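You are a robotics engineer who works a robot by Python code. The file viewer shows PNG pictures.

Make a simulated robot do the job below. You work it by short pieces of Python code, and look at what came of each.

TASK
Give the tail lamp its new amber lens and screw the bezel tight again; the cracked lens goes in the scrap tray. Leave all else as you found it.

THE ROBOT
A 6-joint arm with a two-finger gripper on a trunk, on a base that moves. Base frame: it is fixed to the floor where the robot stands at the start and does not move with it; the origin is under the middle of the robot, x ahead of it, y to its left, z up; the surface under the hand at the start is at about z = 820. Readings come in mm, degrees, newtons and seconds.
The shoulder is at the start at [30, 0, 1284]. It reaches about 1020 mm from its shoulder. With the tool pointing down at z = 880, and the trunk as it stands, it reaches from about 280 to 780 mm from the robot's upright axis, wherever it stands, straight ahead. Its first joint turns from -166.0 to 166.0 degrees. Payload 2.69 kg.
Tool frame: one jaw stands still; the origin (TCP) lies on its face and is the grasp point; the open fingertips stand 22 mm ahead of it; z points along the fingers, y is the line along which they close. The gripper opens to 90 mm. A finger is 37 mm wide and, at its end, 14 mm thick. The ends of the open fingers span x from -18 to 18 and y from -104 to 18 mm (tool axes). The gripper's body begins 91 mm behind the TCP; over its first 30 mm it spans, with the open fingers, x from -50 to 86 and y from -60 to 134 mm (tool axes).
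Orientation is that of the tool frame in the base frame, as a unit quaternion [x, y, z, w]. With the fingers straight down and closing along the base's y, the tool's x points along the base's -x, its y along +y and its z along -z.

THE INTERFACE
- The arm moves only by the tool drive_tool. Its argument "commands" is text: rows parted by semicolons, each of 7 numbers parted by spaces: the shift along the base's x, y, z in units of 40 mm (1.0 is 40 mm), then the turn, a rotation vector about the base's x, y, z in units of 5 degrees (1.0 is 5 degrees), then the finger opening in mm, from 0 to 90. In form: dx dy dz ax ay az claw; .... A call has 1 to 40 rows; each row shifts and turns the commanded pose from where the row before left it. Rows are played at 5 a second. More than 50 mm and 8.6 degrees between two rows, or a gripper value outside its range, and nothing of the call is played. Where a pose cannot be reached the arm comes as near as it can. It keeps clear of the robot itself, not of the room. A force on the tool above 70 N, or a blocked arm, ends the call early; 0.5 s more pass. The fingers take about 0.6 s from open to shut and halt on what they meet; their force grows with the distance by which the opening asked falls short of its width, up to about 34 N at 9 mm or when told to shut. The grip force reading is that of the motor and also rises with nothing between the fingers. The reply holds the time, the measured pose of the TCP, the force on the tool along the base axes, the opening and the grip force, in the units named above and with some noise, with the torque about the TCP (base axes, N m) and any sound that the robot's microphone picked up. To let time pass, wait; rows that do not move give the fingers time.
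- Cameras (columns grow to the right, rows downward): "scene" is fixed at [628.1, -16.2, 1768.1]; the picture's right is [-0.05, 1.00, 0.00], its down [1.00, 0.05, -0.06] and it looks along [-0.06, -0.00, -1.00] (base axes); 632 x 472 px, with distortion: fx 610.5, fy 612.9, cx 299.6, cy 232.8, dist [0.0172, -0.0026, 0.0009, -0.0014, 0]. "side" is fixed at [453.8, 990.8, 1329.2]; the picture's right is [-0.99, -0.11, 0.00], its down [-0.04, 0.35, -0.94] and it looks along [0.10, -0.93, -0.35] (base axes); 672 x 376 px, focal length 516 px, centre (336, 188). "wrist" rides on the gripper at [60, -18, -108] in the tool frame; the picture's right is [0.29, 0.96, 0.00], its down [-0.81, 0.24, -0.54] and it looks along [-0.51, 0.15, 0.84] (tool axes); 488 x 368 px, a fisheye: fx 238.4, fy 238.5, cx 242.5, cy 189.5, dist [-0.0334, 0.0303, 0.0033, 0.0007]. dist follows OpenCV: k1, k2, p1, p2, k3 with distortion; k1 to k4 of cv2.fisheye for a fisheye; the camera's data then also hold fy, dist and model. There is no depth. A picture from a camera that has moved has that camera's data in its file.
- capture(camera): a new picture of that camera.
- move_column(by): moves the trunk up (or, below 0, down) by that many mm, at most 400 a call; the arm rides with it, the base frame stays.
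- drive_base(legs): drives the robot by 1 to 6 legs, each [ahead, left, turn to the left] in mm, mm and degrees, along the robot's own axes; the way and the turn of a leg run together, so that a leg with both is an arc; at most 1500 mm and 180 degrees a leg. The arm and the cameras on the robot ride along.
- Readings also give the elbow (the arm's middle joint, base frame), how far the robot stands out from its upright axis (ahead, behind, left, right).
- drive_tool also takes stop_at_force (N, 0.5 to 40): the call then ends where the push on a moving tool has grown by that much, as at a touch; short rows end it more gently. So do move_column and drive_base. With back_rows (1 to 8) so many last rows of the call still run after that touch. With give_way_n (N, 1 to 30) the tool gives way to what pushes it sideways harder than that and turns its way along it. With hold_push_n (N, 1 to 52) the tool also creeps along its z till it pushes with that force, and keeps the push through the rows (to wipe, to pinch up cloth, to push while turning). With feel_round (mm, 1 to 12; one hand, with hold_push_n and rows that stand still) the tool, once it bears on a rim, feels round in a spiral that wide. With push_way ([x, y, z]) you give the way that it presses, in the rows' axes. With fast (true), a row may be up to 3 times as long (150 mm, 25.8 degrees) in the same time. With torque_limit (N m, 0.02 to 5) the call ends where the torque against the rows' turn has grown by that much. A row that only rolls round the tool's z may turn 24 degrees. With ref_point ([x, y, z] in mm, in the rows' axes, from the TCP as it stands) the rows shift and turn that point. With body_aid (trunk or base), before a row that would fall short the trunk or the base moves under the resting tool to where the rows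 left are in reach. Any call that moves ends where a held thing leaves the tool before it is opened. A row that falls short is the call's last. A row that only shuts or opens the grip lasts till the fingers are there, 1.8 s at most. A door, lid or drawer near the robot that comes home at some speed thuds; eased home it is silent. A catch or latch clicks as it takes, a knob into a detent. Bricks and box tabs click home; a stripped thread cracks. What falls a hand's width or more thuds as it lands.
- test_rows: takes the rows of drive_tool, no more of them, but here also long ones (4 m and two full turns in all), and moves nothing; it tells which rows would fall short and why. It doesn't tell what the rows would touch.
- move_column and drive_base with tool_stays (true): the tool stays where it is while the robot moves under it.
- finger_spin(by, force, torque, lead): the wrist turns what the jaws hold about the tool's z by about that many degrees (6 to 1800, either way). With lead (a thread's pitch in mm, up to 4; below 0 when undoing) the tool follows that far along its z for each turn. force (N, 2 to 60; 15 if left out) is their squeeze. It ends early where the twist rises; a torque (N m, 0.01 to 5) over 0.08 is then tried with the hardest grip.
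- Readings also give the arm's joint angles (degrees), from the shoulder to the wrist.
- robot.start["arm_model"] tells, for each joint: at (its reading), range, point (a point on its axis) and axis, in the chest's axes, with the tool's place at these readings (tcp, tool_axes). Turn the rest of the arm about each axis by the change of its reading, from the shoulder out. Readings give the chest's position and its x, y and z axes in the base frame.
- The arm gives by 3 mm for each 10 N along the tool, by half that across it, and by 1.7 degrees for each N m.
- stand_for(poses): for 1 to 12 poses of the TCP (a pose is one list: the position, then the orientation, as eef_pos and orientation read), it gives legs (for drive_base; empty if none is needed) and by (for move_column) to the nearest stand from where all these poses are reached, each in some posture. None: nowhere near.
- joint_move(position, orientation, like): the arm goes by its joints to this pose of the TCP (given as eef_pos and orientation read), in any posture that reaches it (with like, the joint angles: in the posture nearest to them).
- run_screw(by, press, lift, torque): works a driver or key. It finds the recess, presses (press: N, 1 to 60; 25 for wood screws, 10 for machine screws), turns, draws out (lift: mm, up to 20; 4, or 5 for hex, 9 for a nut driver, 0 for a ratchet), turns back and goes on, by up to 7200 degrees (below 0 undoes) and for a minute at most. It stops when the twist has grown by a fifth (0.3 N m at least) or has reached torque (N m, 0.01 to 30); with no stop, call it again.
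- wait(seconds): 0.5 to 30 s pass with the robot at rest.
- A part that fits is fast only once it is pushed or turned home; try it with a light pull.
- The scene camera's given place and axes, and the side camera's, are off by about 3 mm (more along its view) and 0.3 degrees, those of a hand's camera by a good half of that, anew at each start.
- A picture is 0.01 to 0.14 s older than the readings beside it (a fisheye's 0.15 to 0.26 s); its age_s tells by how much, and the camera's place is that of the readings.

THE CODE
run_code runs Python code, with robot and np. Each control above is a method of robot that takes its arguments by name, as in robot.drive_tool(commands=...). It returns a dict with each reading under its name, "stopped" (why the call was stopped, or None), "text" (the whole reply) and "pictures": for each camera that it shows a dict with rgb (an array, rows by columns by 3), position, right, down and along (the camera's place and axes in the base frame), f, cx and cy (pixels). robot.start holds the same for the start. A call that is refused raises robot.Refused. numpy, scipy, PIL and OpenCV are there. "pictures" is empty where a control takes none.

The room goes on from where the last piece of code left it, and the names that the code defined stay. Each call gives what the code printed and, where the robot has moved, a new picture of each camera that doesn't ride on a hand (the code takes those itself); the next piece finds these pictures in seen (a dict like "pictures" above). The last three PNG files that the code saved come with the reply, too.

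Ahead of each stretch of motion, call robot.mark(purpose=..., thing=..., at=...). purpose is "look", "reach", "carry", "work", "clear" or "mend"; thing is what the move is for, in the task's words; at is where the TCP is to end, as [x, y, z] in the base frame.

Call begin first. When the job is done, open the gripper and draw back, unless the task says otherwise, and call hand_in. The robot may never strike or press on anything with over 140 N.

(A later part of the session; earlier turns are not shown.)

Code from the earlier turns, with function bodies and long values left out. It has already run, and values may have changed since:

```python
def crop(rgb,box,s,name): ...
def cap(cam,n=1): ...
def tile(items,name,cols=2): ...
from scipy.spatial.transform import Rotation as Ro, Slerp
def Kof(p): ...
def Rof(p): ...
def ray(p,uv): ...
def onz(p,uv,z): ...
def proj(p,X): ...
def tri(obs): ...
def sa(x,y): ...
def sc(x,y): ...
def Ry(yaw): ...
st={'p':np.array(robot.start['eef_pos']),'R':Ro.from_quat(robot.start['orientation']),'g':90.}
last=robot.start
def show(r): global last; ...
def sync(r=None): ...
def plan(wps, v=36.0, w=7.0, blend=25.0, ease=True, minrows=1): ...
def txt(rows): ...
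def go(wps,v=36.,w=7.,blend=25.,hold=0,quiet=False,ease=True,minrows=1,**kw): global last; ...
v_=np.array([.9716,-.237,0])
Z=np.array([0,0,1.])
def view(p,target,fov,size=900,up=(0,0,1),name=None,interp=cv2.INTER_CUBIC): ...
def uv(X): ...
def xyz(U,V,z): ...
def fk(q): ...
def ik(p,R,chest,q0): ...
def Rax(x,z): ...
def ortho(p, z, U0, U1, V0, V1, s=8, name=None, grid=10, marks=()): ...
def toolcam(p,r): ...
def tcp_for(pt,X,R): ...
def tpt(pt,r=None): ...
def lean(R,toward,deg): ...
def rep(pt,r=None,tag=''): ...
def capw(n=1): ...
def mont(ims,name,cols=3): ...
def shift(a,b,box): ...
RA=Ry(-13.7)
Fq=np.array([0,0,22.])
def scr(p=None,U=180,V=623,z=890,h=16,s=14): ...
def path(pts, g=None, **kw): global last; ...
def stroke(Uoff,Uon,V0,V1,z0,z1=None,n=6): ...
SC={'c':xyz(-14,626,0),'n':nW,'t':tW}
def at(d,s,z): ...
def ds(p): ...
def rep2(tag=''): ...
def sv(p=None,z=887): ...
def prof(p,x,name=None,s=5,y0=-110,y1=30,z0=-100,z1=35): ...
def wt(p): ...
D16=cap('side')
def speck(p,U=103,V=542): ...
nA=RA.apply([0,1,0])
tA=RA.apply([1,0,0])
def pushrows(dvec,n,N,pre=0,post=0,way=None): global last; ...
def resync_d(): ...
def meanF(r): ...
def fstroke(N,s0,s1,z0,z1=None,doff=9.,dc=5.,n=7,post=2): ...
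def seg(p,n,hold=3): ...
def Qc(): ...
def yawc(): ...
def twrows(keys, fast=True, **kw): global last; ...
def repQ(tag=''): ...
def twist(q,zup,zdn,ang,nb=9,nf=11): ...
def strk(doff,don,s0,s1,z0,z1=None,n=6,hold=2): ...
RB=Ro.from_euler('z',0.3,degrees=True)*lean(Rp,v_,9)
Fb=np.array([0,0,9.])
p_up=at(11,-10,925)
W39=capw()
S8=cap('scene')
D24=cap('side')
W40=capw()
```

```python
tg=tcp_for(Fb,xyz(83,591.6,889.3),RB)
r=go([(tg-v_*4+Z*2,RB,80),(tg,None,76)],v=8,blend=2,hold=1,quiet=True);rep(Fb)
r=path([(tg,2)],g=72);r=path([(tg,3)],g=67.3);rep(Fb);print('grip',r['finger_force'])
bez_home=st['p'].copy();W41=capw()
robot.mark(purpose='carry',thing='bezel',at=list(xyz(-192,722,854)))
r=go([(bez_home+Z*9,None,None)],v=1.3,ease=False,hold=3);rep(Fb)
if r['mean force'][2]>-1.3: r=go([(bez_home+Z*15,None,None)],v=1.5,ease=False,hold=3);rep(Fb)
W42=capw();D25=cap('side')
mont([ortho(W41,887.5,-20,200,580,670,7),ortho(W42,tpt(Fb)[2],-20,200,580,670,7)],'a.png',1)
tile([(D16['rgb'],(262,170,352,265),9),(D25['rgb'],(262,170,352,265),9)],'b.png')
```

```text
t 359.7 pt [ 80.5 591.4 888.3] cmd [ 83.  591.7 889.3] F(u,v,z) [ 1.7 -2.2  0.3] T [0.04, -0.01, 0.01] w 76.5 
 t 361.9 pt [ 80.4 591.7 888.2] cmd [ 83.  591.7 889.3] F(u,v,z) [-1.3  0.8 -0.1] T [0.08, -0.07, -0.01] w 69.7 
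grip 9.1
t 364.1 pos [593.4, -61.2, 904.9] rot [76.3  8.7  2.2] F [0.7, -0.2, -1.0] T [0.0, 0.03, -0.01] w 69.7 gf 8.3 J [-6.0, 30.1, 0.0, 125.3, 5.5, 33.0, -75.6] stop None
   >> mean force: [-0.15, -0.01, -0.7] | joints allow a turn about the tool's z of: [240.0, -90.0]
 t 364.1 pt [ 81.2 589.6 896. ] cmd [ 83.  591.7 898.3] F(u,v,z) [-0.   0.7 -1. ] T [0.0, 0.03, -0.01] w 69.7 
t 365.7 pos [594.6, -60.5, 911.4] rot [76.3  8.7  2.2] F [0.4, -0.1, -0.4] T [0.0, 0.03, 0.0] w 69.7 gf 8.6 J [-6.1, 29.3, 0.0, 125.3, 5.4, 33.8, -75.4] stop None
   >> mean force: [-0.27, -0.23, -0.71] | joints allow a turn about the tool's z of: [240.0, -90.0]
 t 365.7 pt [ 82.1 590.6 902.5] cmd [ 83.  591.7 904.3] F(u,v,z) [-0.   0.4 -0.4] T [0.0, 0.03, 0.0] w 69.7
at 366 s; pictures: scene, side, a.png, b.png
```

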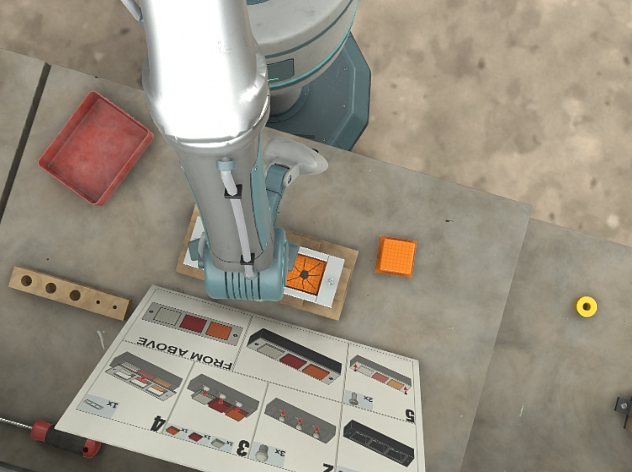

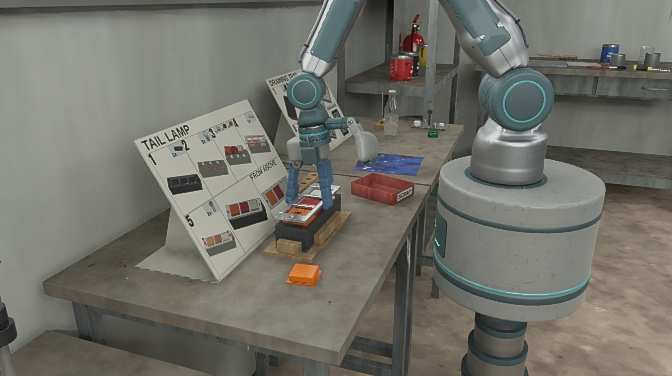

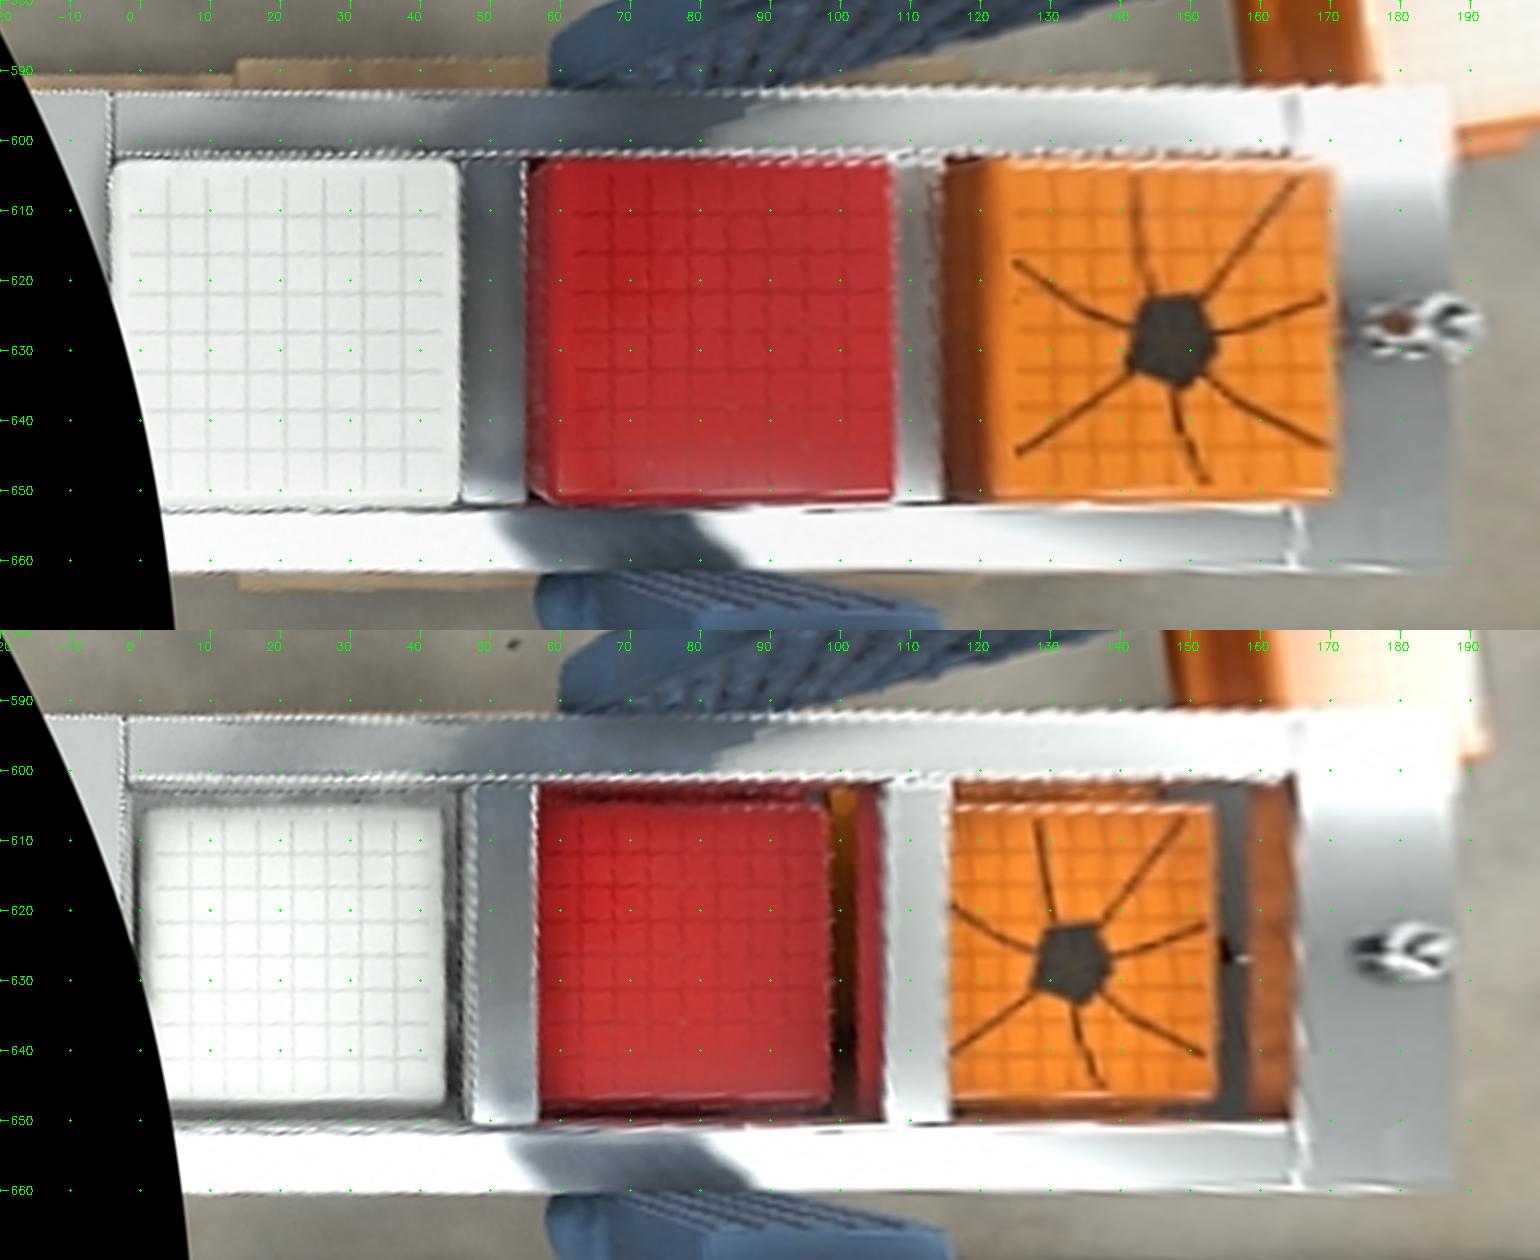

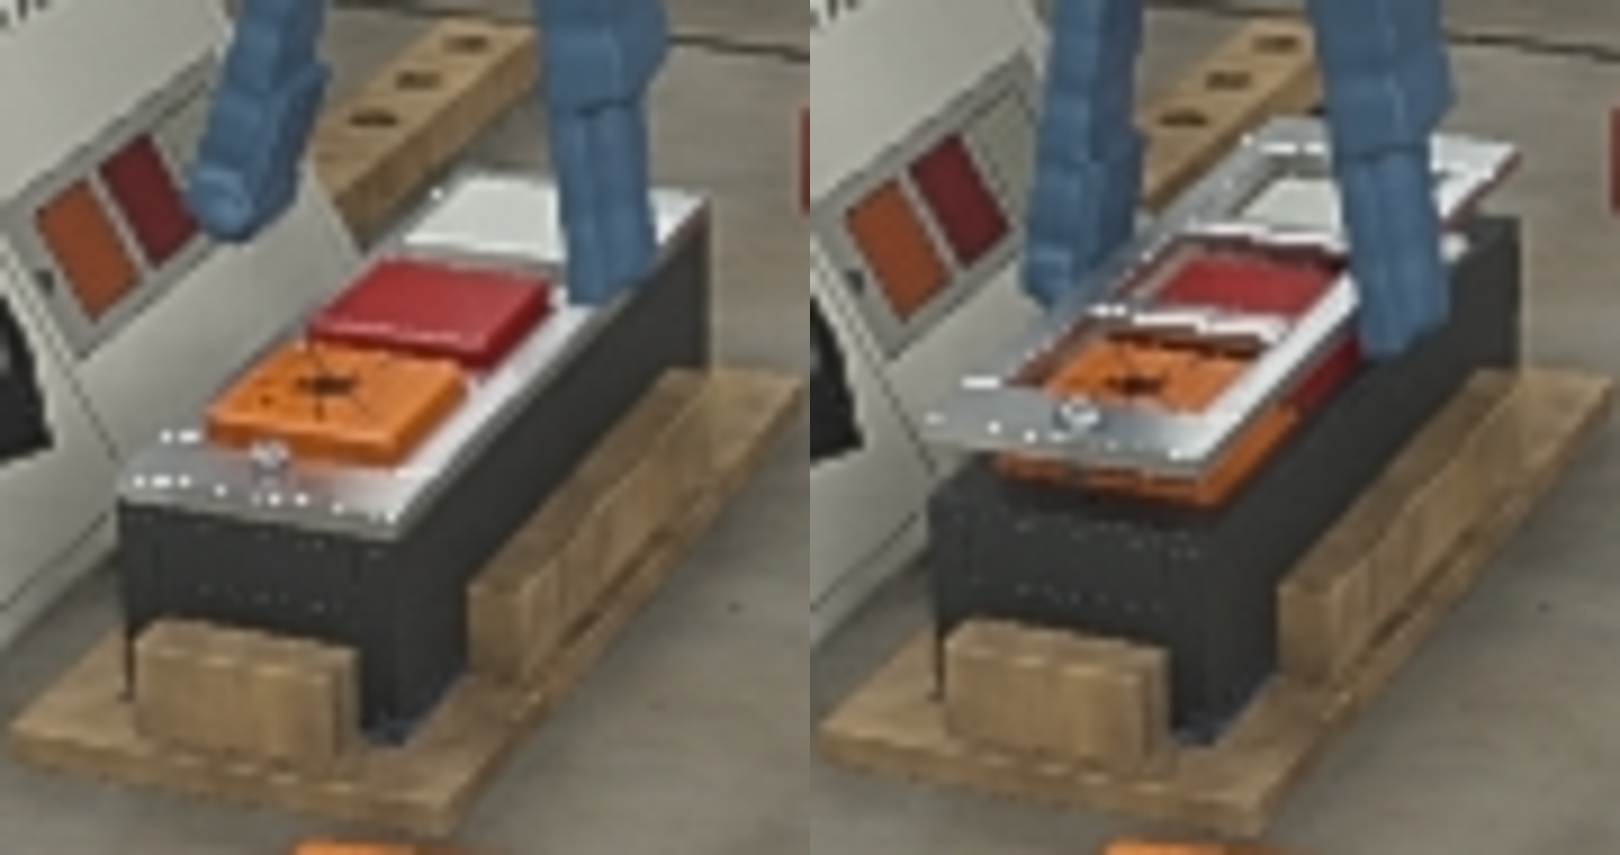

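```python
import inspect
S50=cap('scene',4);D50=cap('side',6);W50=capw()
crop(S50['rgb'],(0,0,632,472),2,'a.png')
crop(D50['rgb'],(150,100,480,330),4,'b.png')
crop(W50['rgb'],(0,0,488,368),2.5,'c.png')
print(last['text'])
```

```text
t: 365.7
eef_pos: [594.6, -60.5, 911.4]
orientation: [-0.617, 0.783, 0.062, -0.048]
contact_force: [0.4, -0.1, -0.4]
mean force: [-0.27, -0.23, -0.71]
ft_torque: [0.0, 0.03, 0.0]
gripper_width: 69.7
finger_force: 8.6
joint angles: [-6.1, 29.3, 0.0, 125.3, 5.4, 33.8, -75.4]
elbow: [432.0, -92.0, 1469.2]
joints allow a turn about the tool's z of: [240.0, -90.0]
trunk travel left (down, up): [-204.0, 336.0]
robot x, y, heading: [170.1, -112.6, -0.4]
stands out: [513.0, 270.0, 270.0, 270.0]
chest position: [171.8, -112.0, 1134.3]
chest axes: [[1.0, -0.006, -0.0028], [0.006, 1.0, -0.0003], [0.0028, 0.0002, 1.0]]
at 366 s; pictures: a.png, b.png, c.png
```

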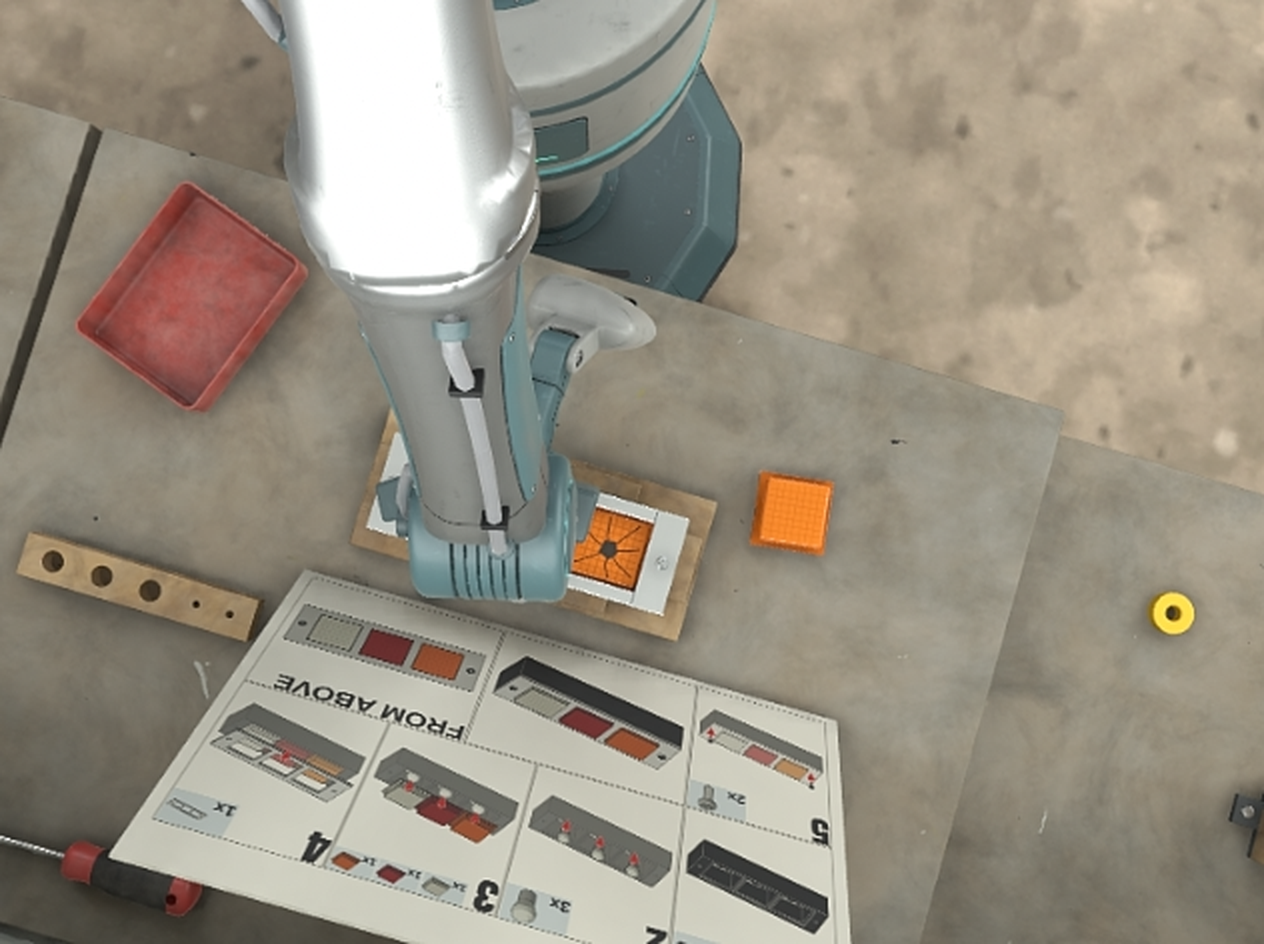

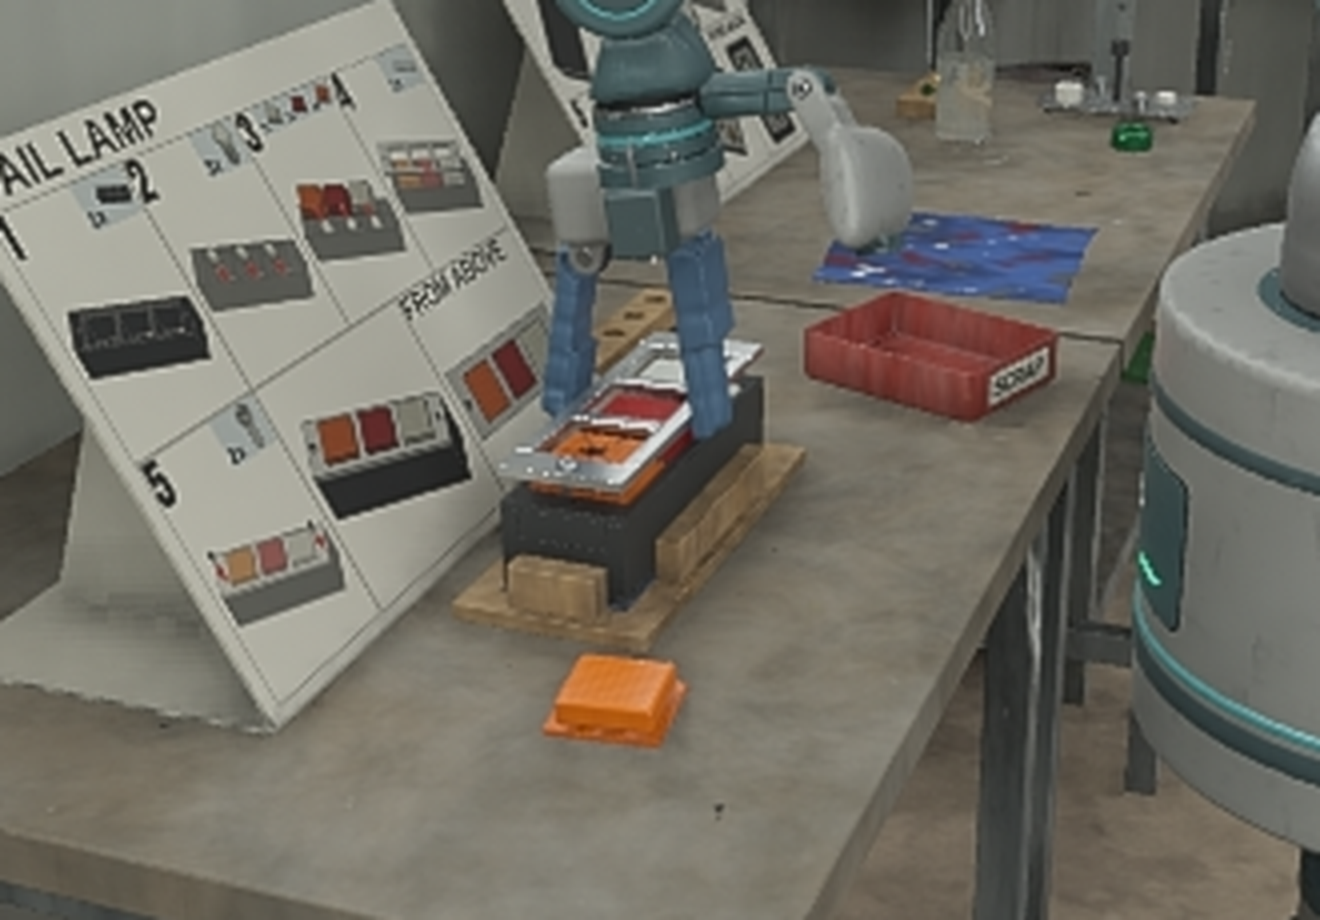

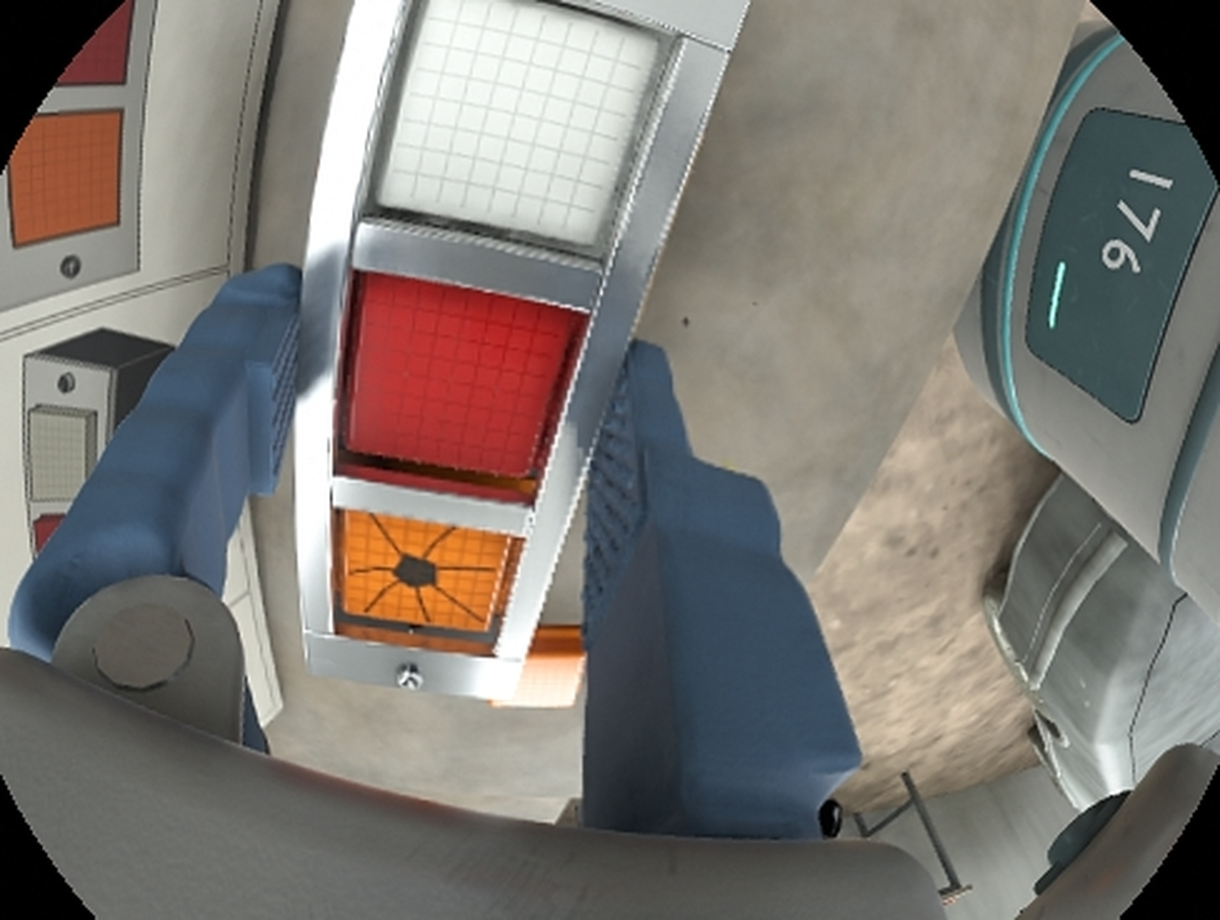

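```python
Bc=RB.inv().apply(xyz(82.1,590.6+34.6,902.5)-np.array(last['eef_pos']))   # bezel centre in tool frame
print(Bc)
RB2=Ro.from_euler('z',10,degrees=True)*RB
p1=tcp_for(Bc,xyz(80,626,930),RB2)
robot.mark(purpose='carry',thing='bezel',at=[float(x) for x in tcp_for(Bc,xyz(-192,757,845),RB)])
r=go([(st['p']+Z*6,RB,67.3),(p1,RB2,67.3)],v=8,w=2.5,blend=5,hold=2)
D51=cap('side',8);W51=capw()
tile([(D51['rgb'],(262,150,362,250),8),(W51['rgb'],(60,0,428,368),800/368)],'a.png')
```

```text
[  0.2  -34.24   3.59]
t 367.6 pos [591.9, -68.8, 937.3] rot [86.1  8.9  0.6] F [0.2, 0.6, -1.4] T [0.01, -0.01, -0.03] w 69.7 gf 8.4 J [-5.8, 25.9, 0.0, 125.3, 2.4, 37.6, -82.7] stop None
   >> mean force: [-0.11, 0.21, -0.54] | joints allow a turn about the tool's z of: [250.0, -90.0]
at 368 s; pictures: scene, side, a.png
```

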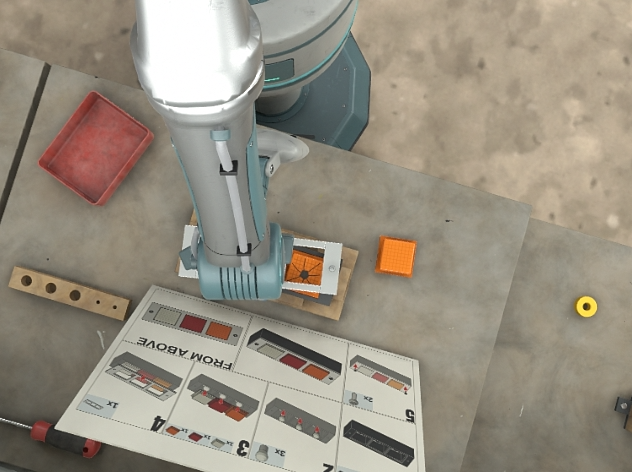

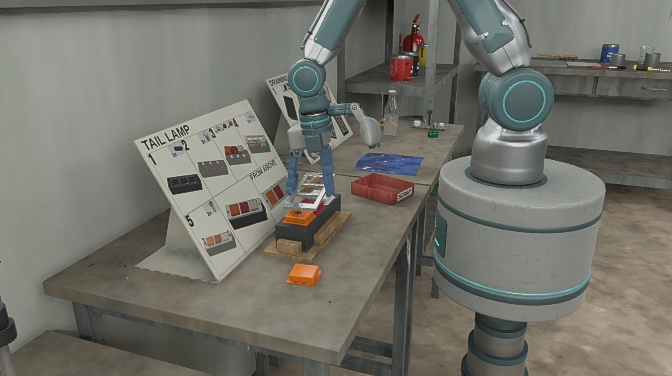

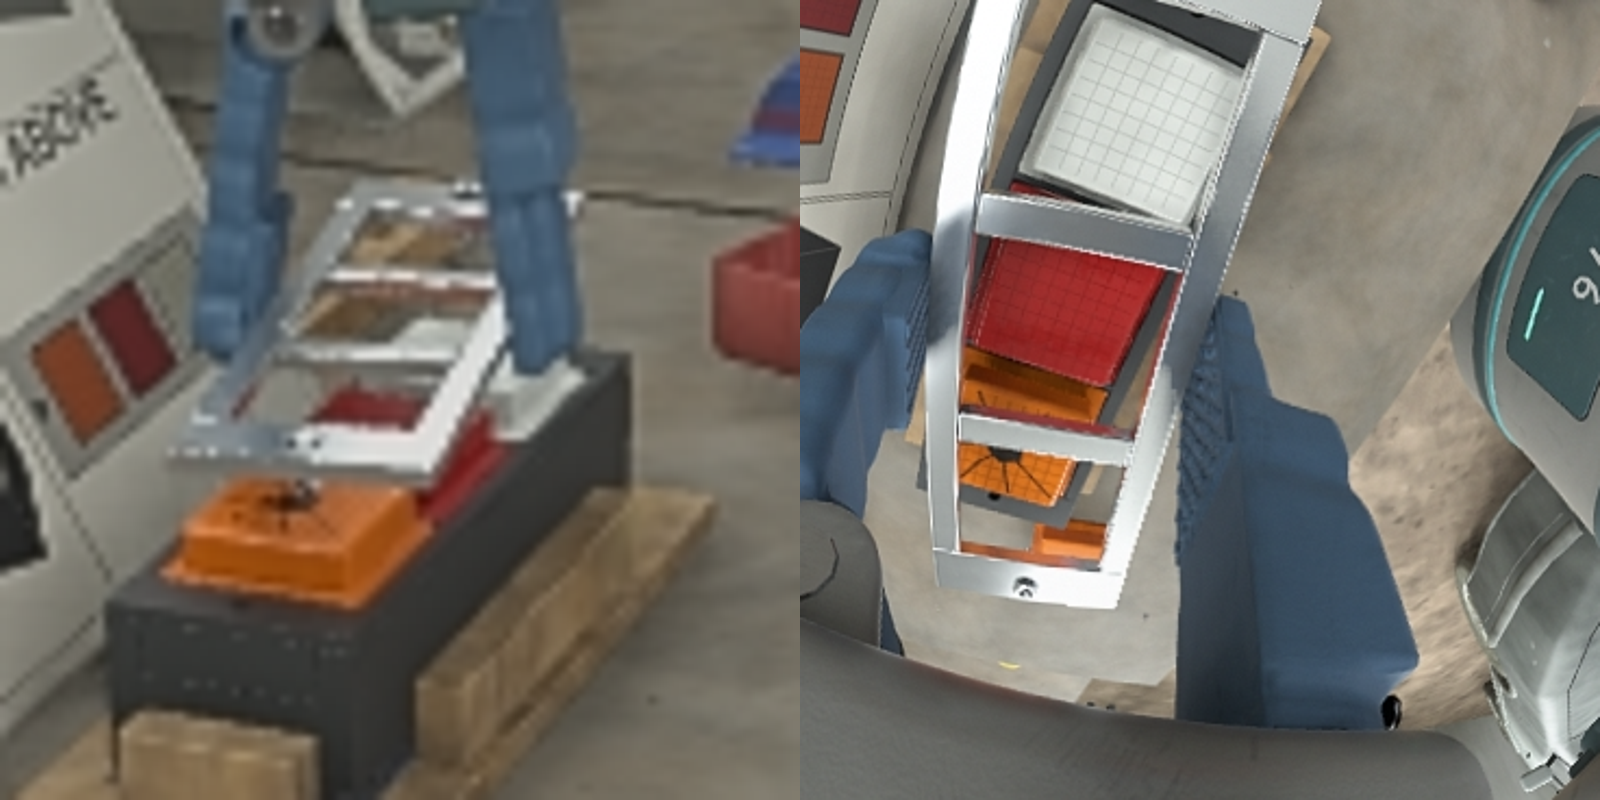

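```python
D51=cap('side',20)
Rm=Ro.from_quat(last['orientation'])
pw=tpt(Bc+np.array([97.5,0,0]));pa=tpt(Bc-np.array([97.5,0,0]))
print(uv(pw),proj(D51,pw),proj(D51,pw+Z*15),uv(pa),proj(D51,pa))
S51=cap('scene',6)
print(proj(S51,pw))
tile([(D51['rgb'],(300,158,340,190),22),(S51['rgb'],(165,215,235,285),10)],'a.png')
```

```text
[-17.1 640.9 928.4] [319.23 174.13] [319.16 168.17] [175.  607.5 928.5] [299.91 204.52]
[189.13 257.1 ]
at 368 s; pictures: a.png
```

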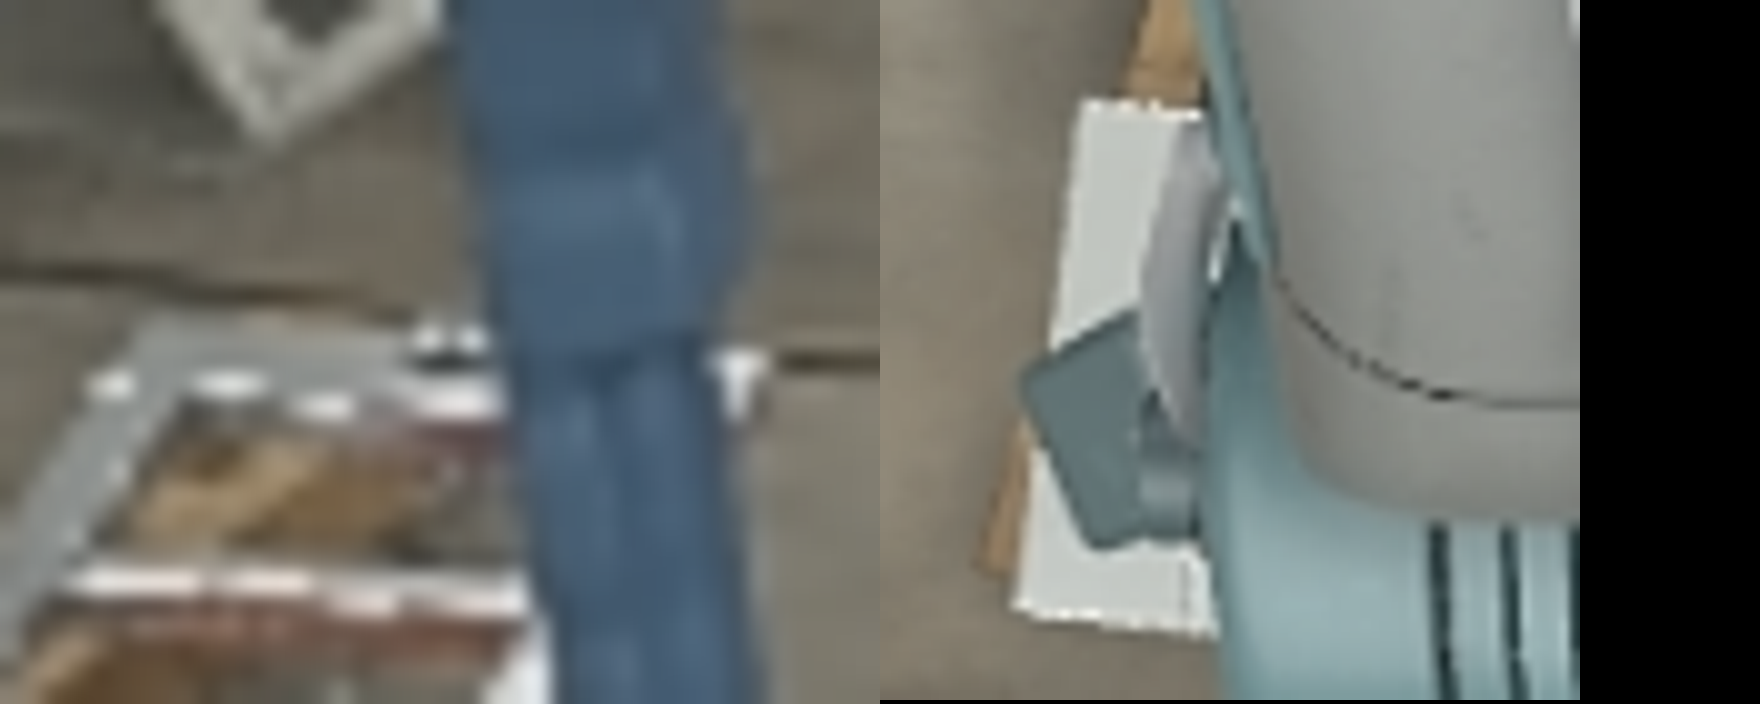

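```python
r=go([(tcp_for(Bc,xyz(-203,655,928),RB),RB,67.3),(tcp_for(Bc,xyz(-200,757,895),RB),RB,67.3),(tcp_for(Bc,xyz(-196,757,872),RB),RB,67.3)],v=24,w=3,blend=45,hold=3)
W52=capw();S52=cap('scene',3)
crop(W52['rgb'],(0,0,488,368),2.5,'a.png')
rep(Bc)
ortho(W52,842,-320,-60,690,830,5,'b.png');
```

```text
t 373.0 pos [653.6, -361.6, 878.3] rot [76.1  8.5  2.3] F [0.3, 0.3, -1.0] T [0.0, -0.01, -0.05] w 69.7 gf 8.7 J [27.4, 43.2, 0.0, 102.3, -3.0, 42.9, -101.8] stop None
   >> mean force: [-0.1, 0.01, -0.81] | joints allow a turn about the tool's z of: [270.0, -70.0]
 t 373.0 pt [-196.6  754.   869.5] cmd [-196.   757.1  872. ] F(u,v,z) [ 0.4  0.2 -1. ] T [0.0, -0.01, -0.05] w 69.7
at 373 s; pictures: scene, side, a.png, b.png
```

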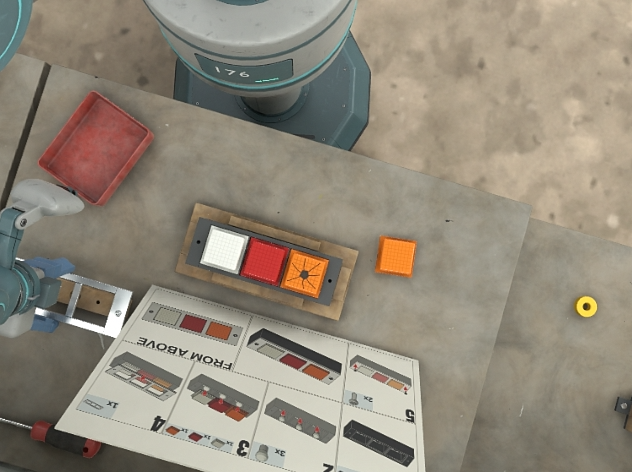

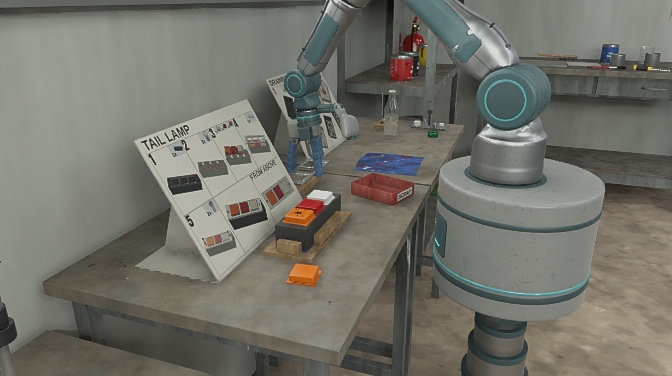

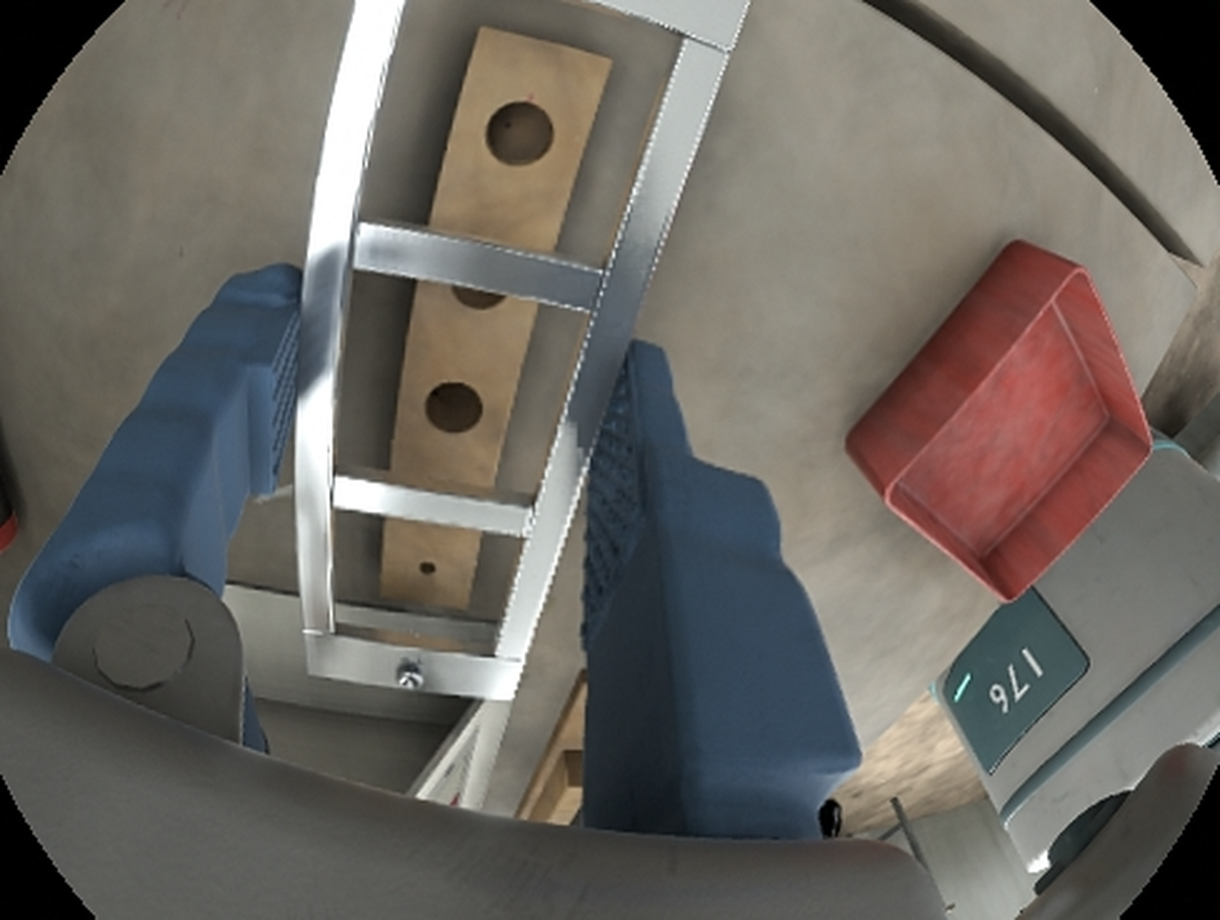

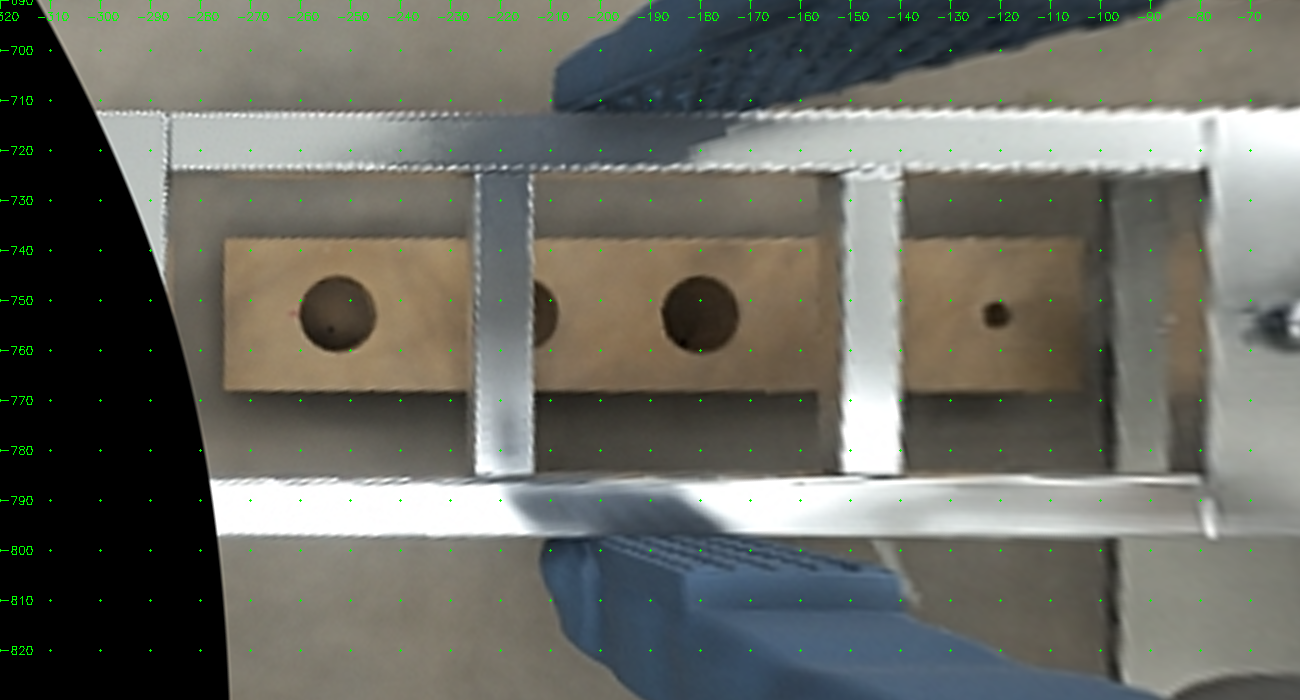

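```python
print('tool x',uv(Ro.from_quat(last['orientation']).apply([100,0,0])))
r=go([(tcp_for(Bc,xyz(-190.5,755.5,852),RB),RB,67.3)],v=8,quiet=True)
rep(Bc)
r=go([(tcp_for(Bc,xyz(-190.5,755.5,839),RB),RB,67.3)],v=1.5,ease=False,stop_at_force=2.5,quiet=True)
rep(Bc)
W53=capw()
ortho(W53,uv(tpt(Bc))[2],-320,-60,690,830,5,'b.png');
```

```text
tool x [-100.     0.    -0.3]
 t 374.3 pt [-192.2  755.7  849.7] cmd [-190.5  755.6  852. ] F(u,v,z) [ 0.  -0.3 -0.3] T [-0.03, 0.02, 0.03] w 69.7 
t 376.1 pos [654.7, -357.3, 854.3] rot [76.1  8.5  2.3] F [-0.2, 0.6, -0.4] T [-0.01, 0.01, 0.0] w 69.7 gf 8.4 J [27.1, 45.9, 0.0, 102.4, -3.1, 40.0, -101.3] stop stopped in row 6: the force on the tool changed by as much as was asked; the commanded pose now lies on the row's line, as far along as the tool got
   >> joints allow a turn about the tool's z of: [270.0, -70.0] | stopped in row 6: the force on the tool changed by as much as was asked; the commanded pose now lies on the row's line, as far along as the tool got
 t 376.1 pt [-192.2  754.1  845.5] cmd [-192.2  754.1  845.5] F(u,v,z) [ 0.5 -0.3 -0.4] T [-0.01, 0.01, 0.0] w 69.7 stopped in row 6: the force on the tool changed by as much as was asked; the commanded pose now lies on the row's line, as far along as the tool got
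at 376 s; pictures: scene, side, b.png
```

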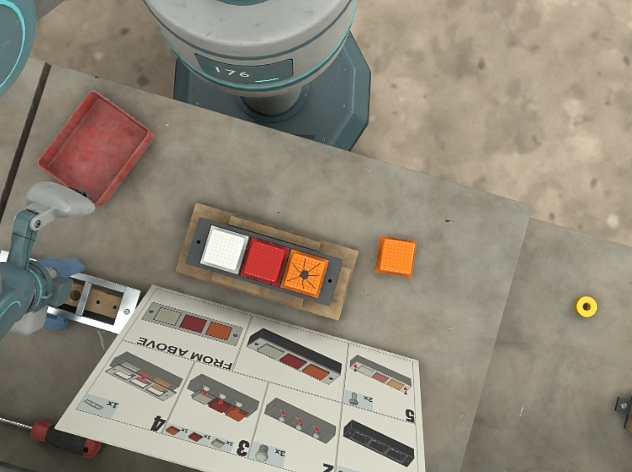

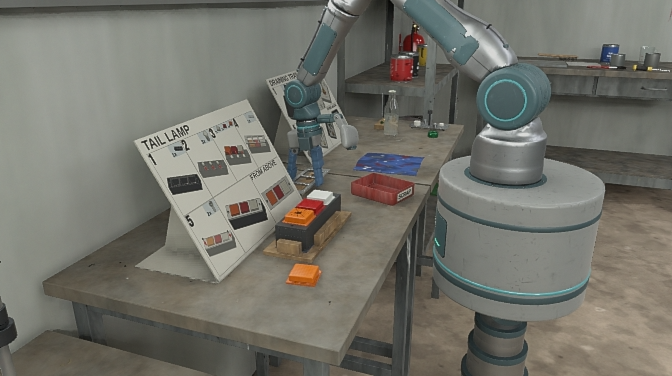

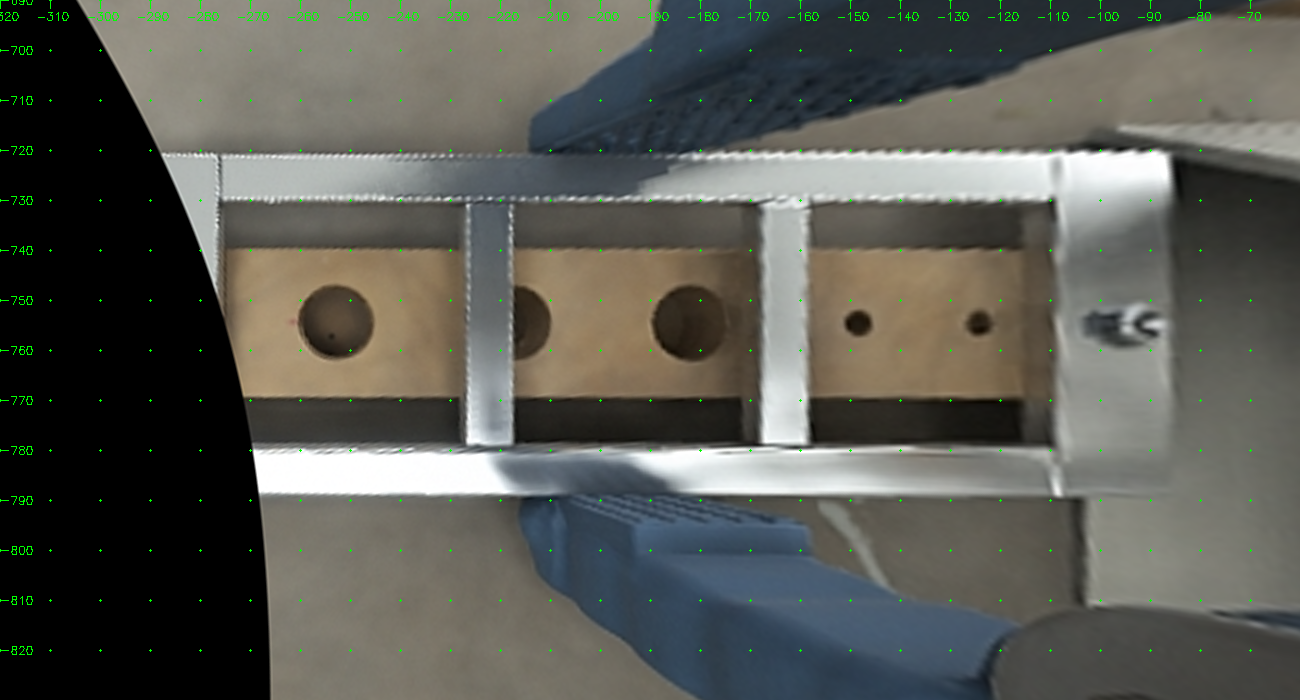

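```python
print(shift(W52,W53,(130,185,215,285)))
park_meas=(np.array(last['eef_pos']),Ro.from_quat(last['orientation']))
S53=cap('scene',6);D53=cap('side',8)
robot.mark(purpose='clear',thing='bezel',at=[float(x) for x in tcp_for(Bc,xyz(-192,750,885),RB)])
r=robot.drive_tool(commands='0 0 0 0 0 0 81');last=r;st['g']=81
W54=capw()
print(shift(W53,W54,(130,185,215,285)))
pre=tcp_for(Fq,xyz(142,595.5,904),RB)
robot.mark(purpose='reach',thing='cracked lens',at=[float(x) for x in tcp_for(Fq,xyz(142,599,889),RB)])
r=go([(tcp_for(Bc,xyz(-192,751,885),RB),RB,81),(tcp_for(Bc,xyz(-130,640,940),RB),RB,72),(tcp_for(Fq,xyz(135,595.5,925),RB),RB,62),(pre,RB,62)],v=34,blend=25,hold=3)
W55=capw();rep(Fq)
crop(W55['rgb'],(0,0,488,368),2.5,'a.png')
ortho(W55,895.5,40,215,570,690,8,'b.png');
mont([ortho(W54,845.5,-300,-70,705,805,5),ortho(S53,884.5,-50,320,500,680,3.2)],'c.png',1)
```

```text
(array([-0.18, -0.09], dtype=float32), 0.822)
(array([ 0.11, -0.01], dtype=float32), 0.994)
t 381.2 pos [615.4, -3.9, 923.5] rot [76.3  8.9  1.9] F [0.6, -0.5, -0.5] T [0.02, 0.0, 0.01] w 61.5 gf 0.0 J [-12.9, 30.4, 0.0, 119.5, 6.0, 38.3, -68.9] stop None
   >> mean force: [-0.03, -0.1, -0.07] | joints allow a turn about the tool's z of: [240.0, -100.0]
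 t 381.2 pt [141.9 595.4 901.8] cmd [142.  595.6 904. ] F(u,v,z) [-0.3  0.7 -0.5] T [0.02, 0.0, 0.01] w 61.5
at 381 s; pictures: scene, side, a.png, b.png, c.png
```

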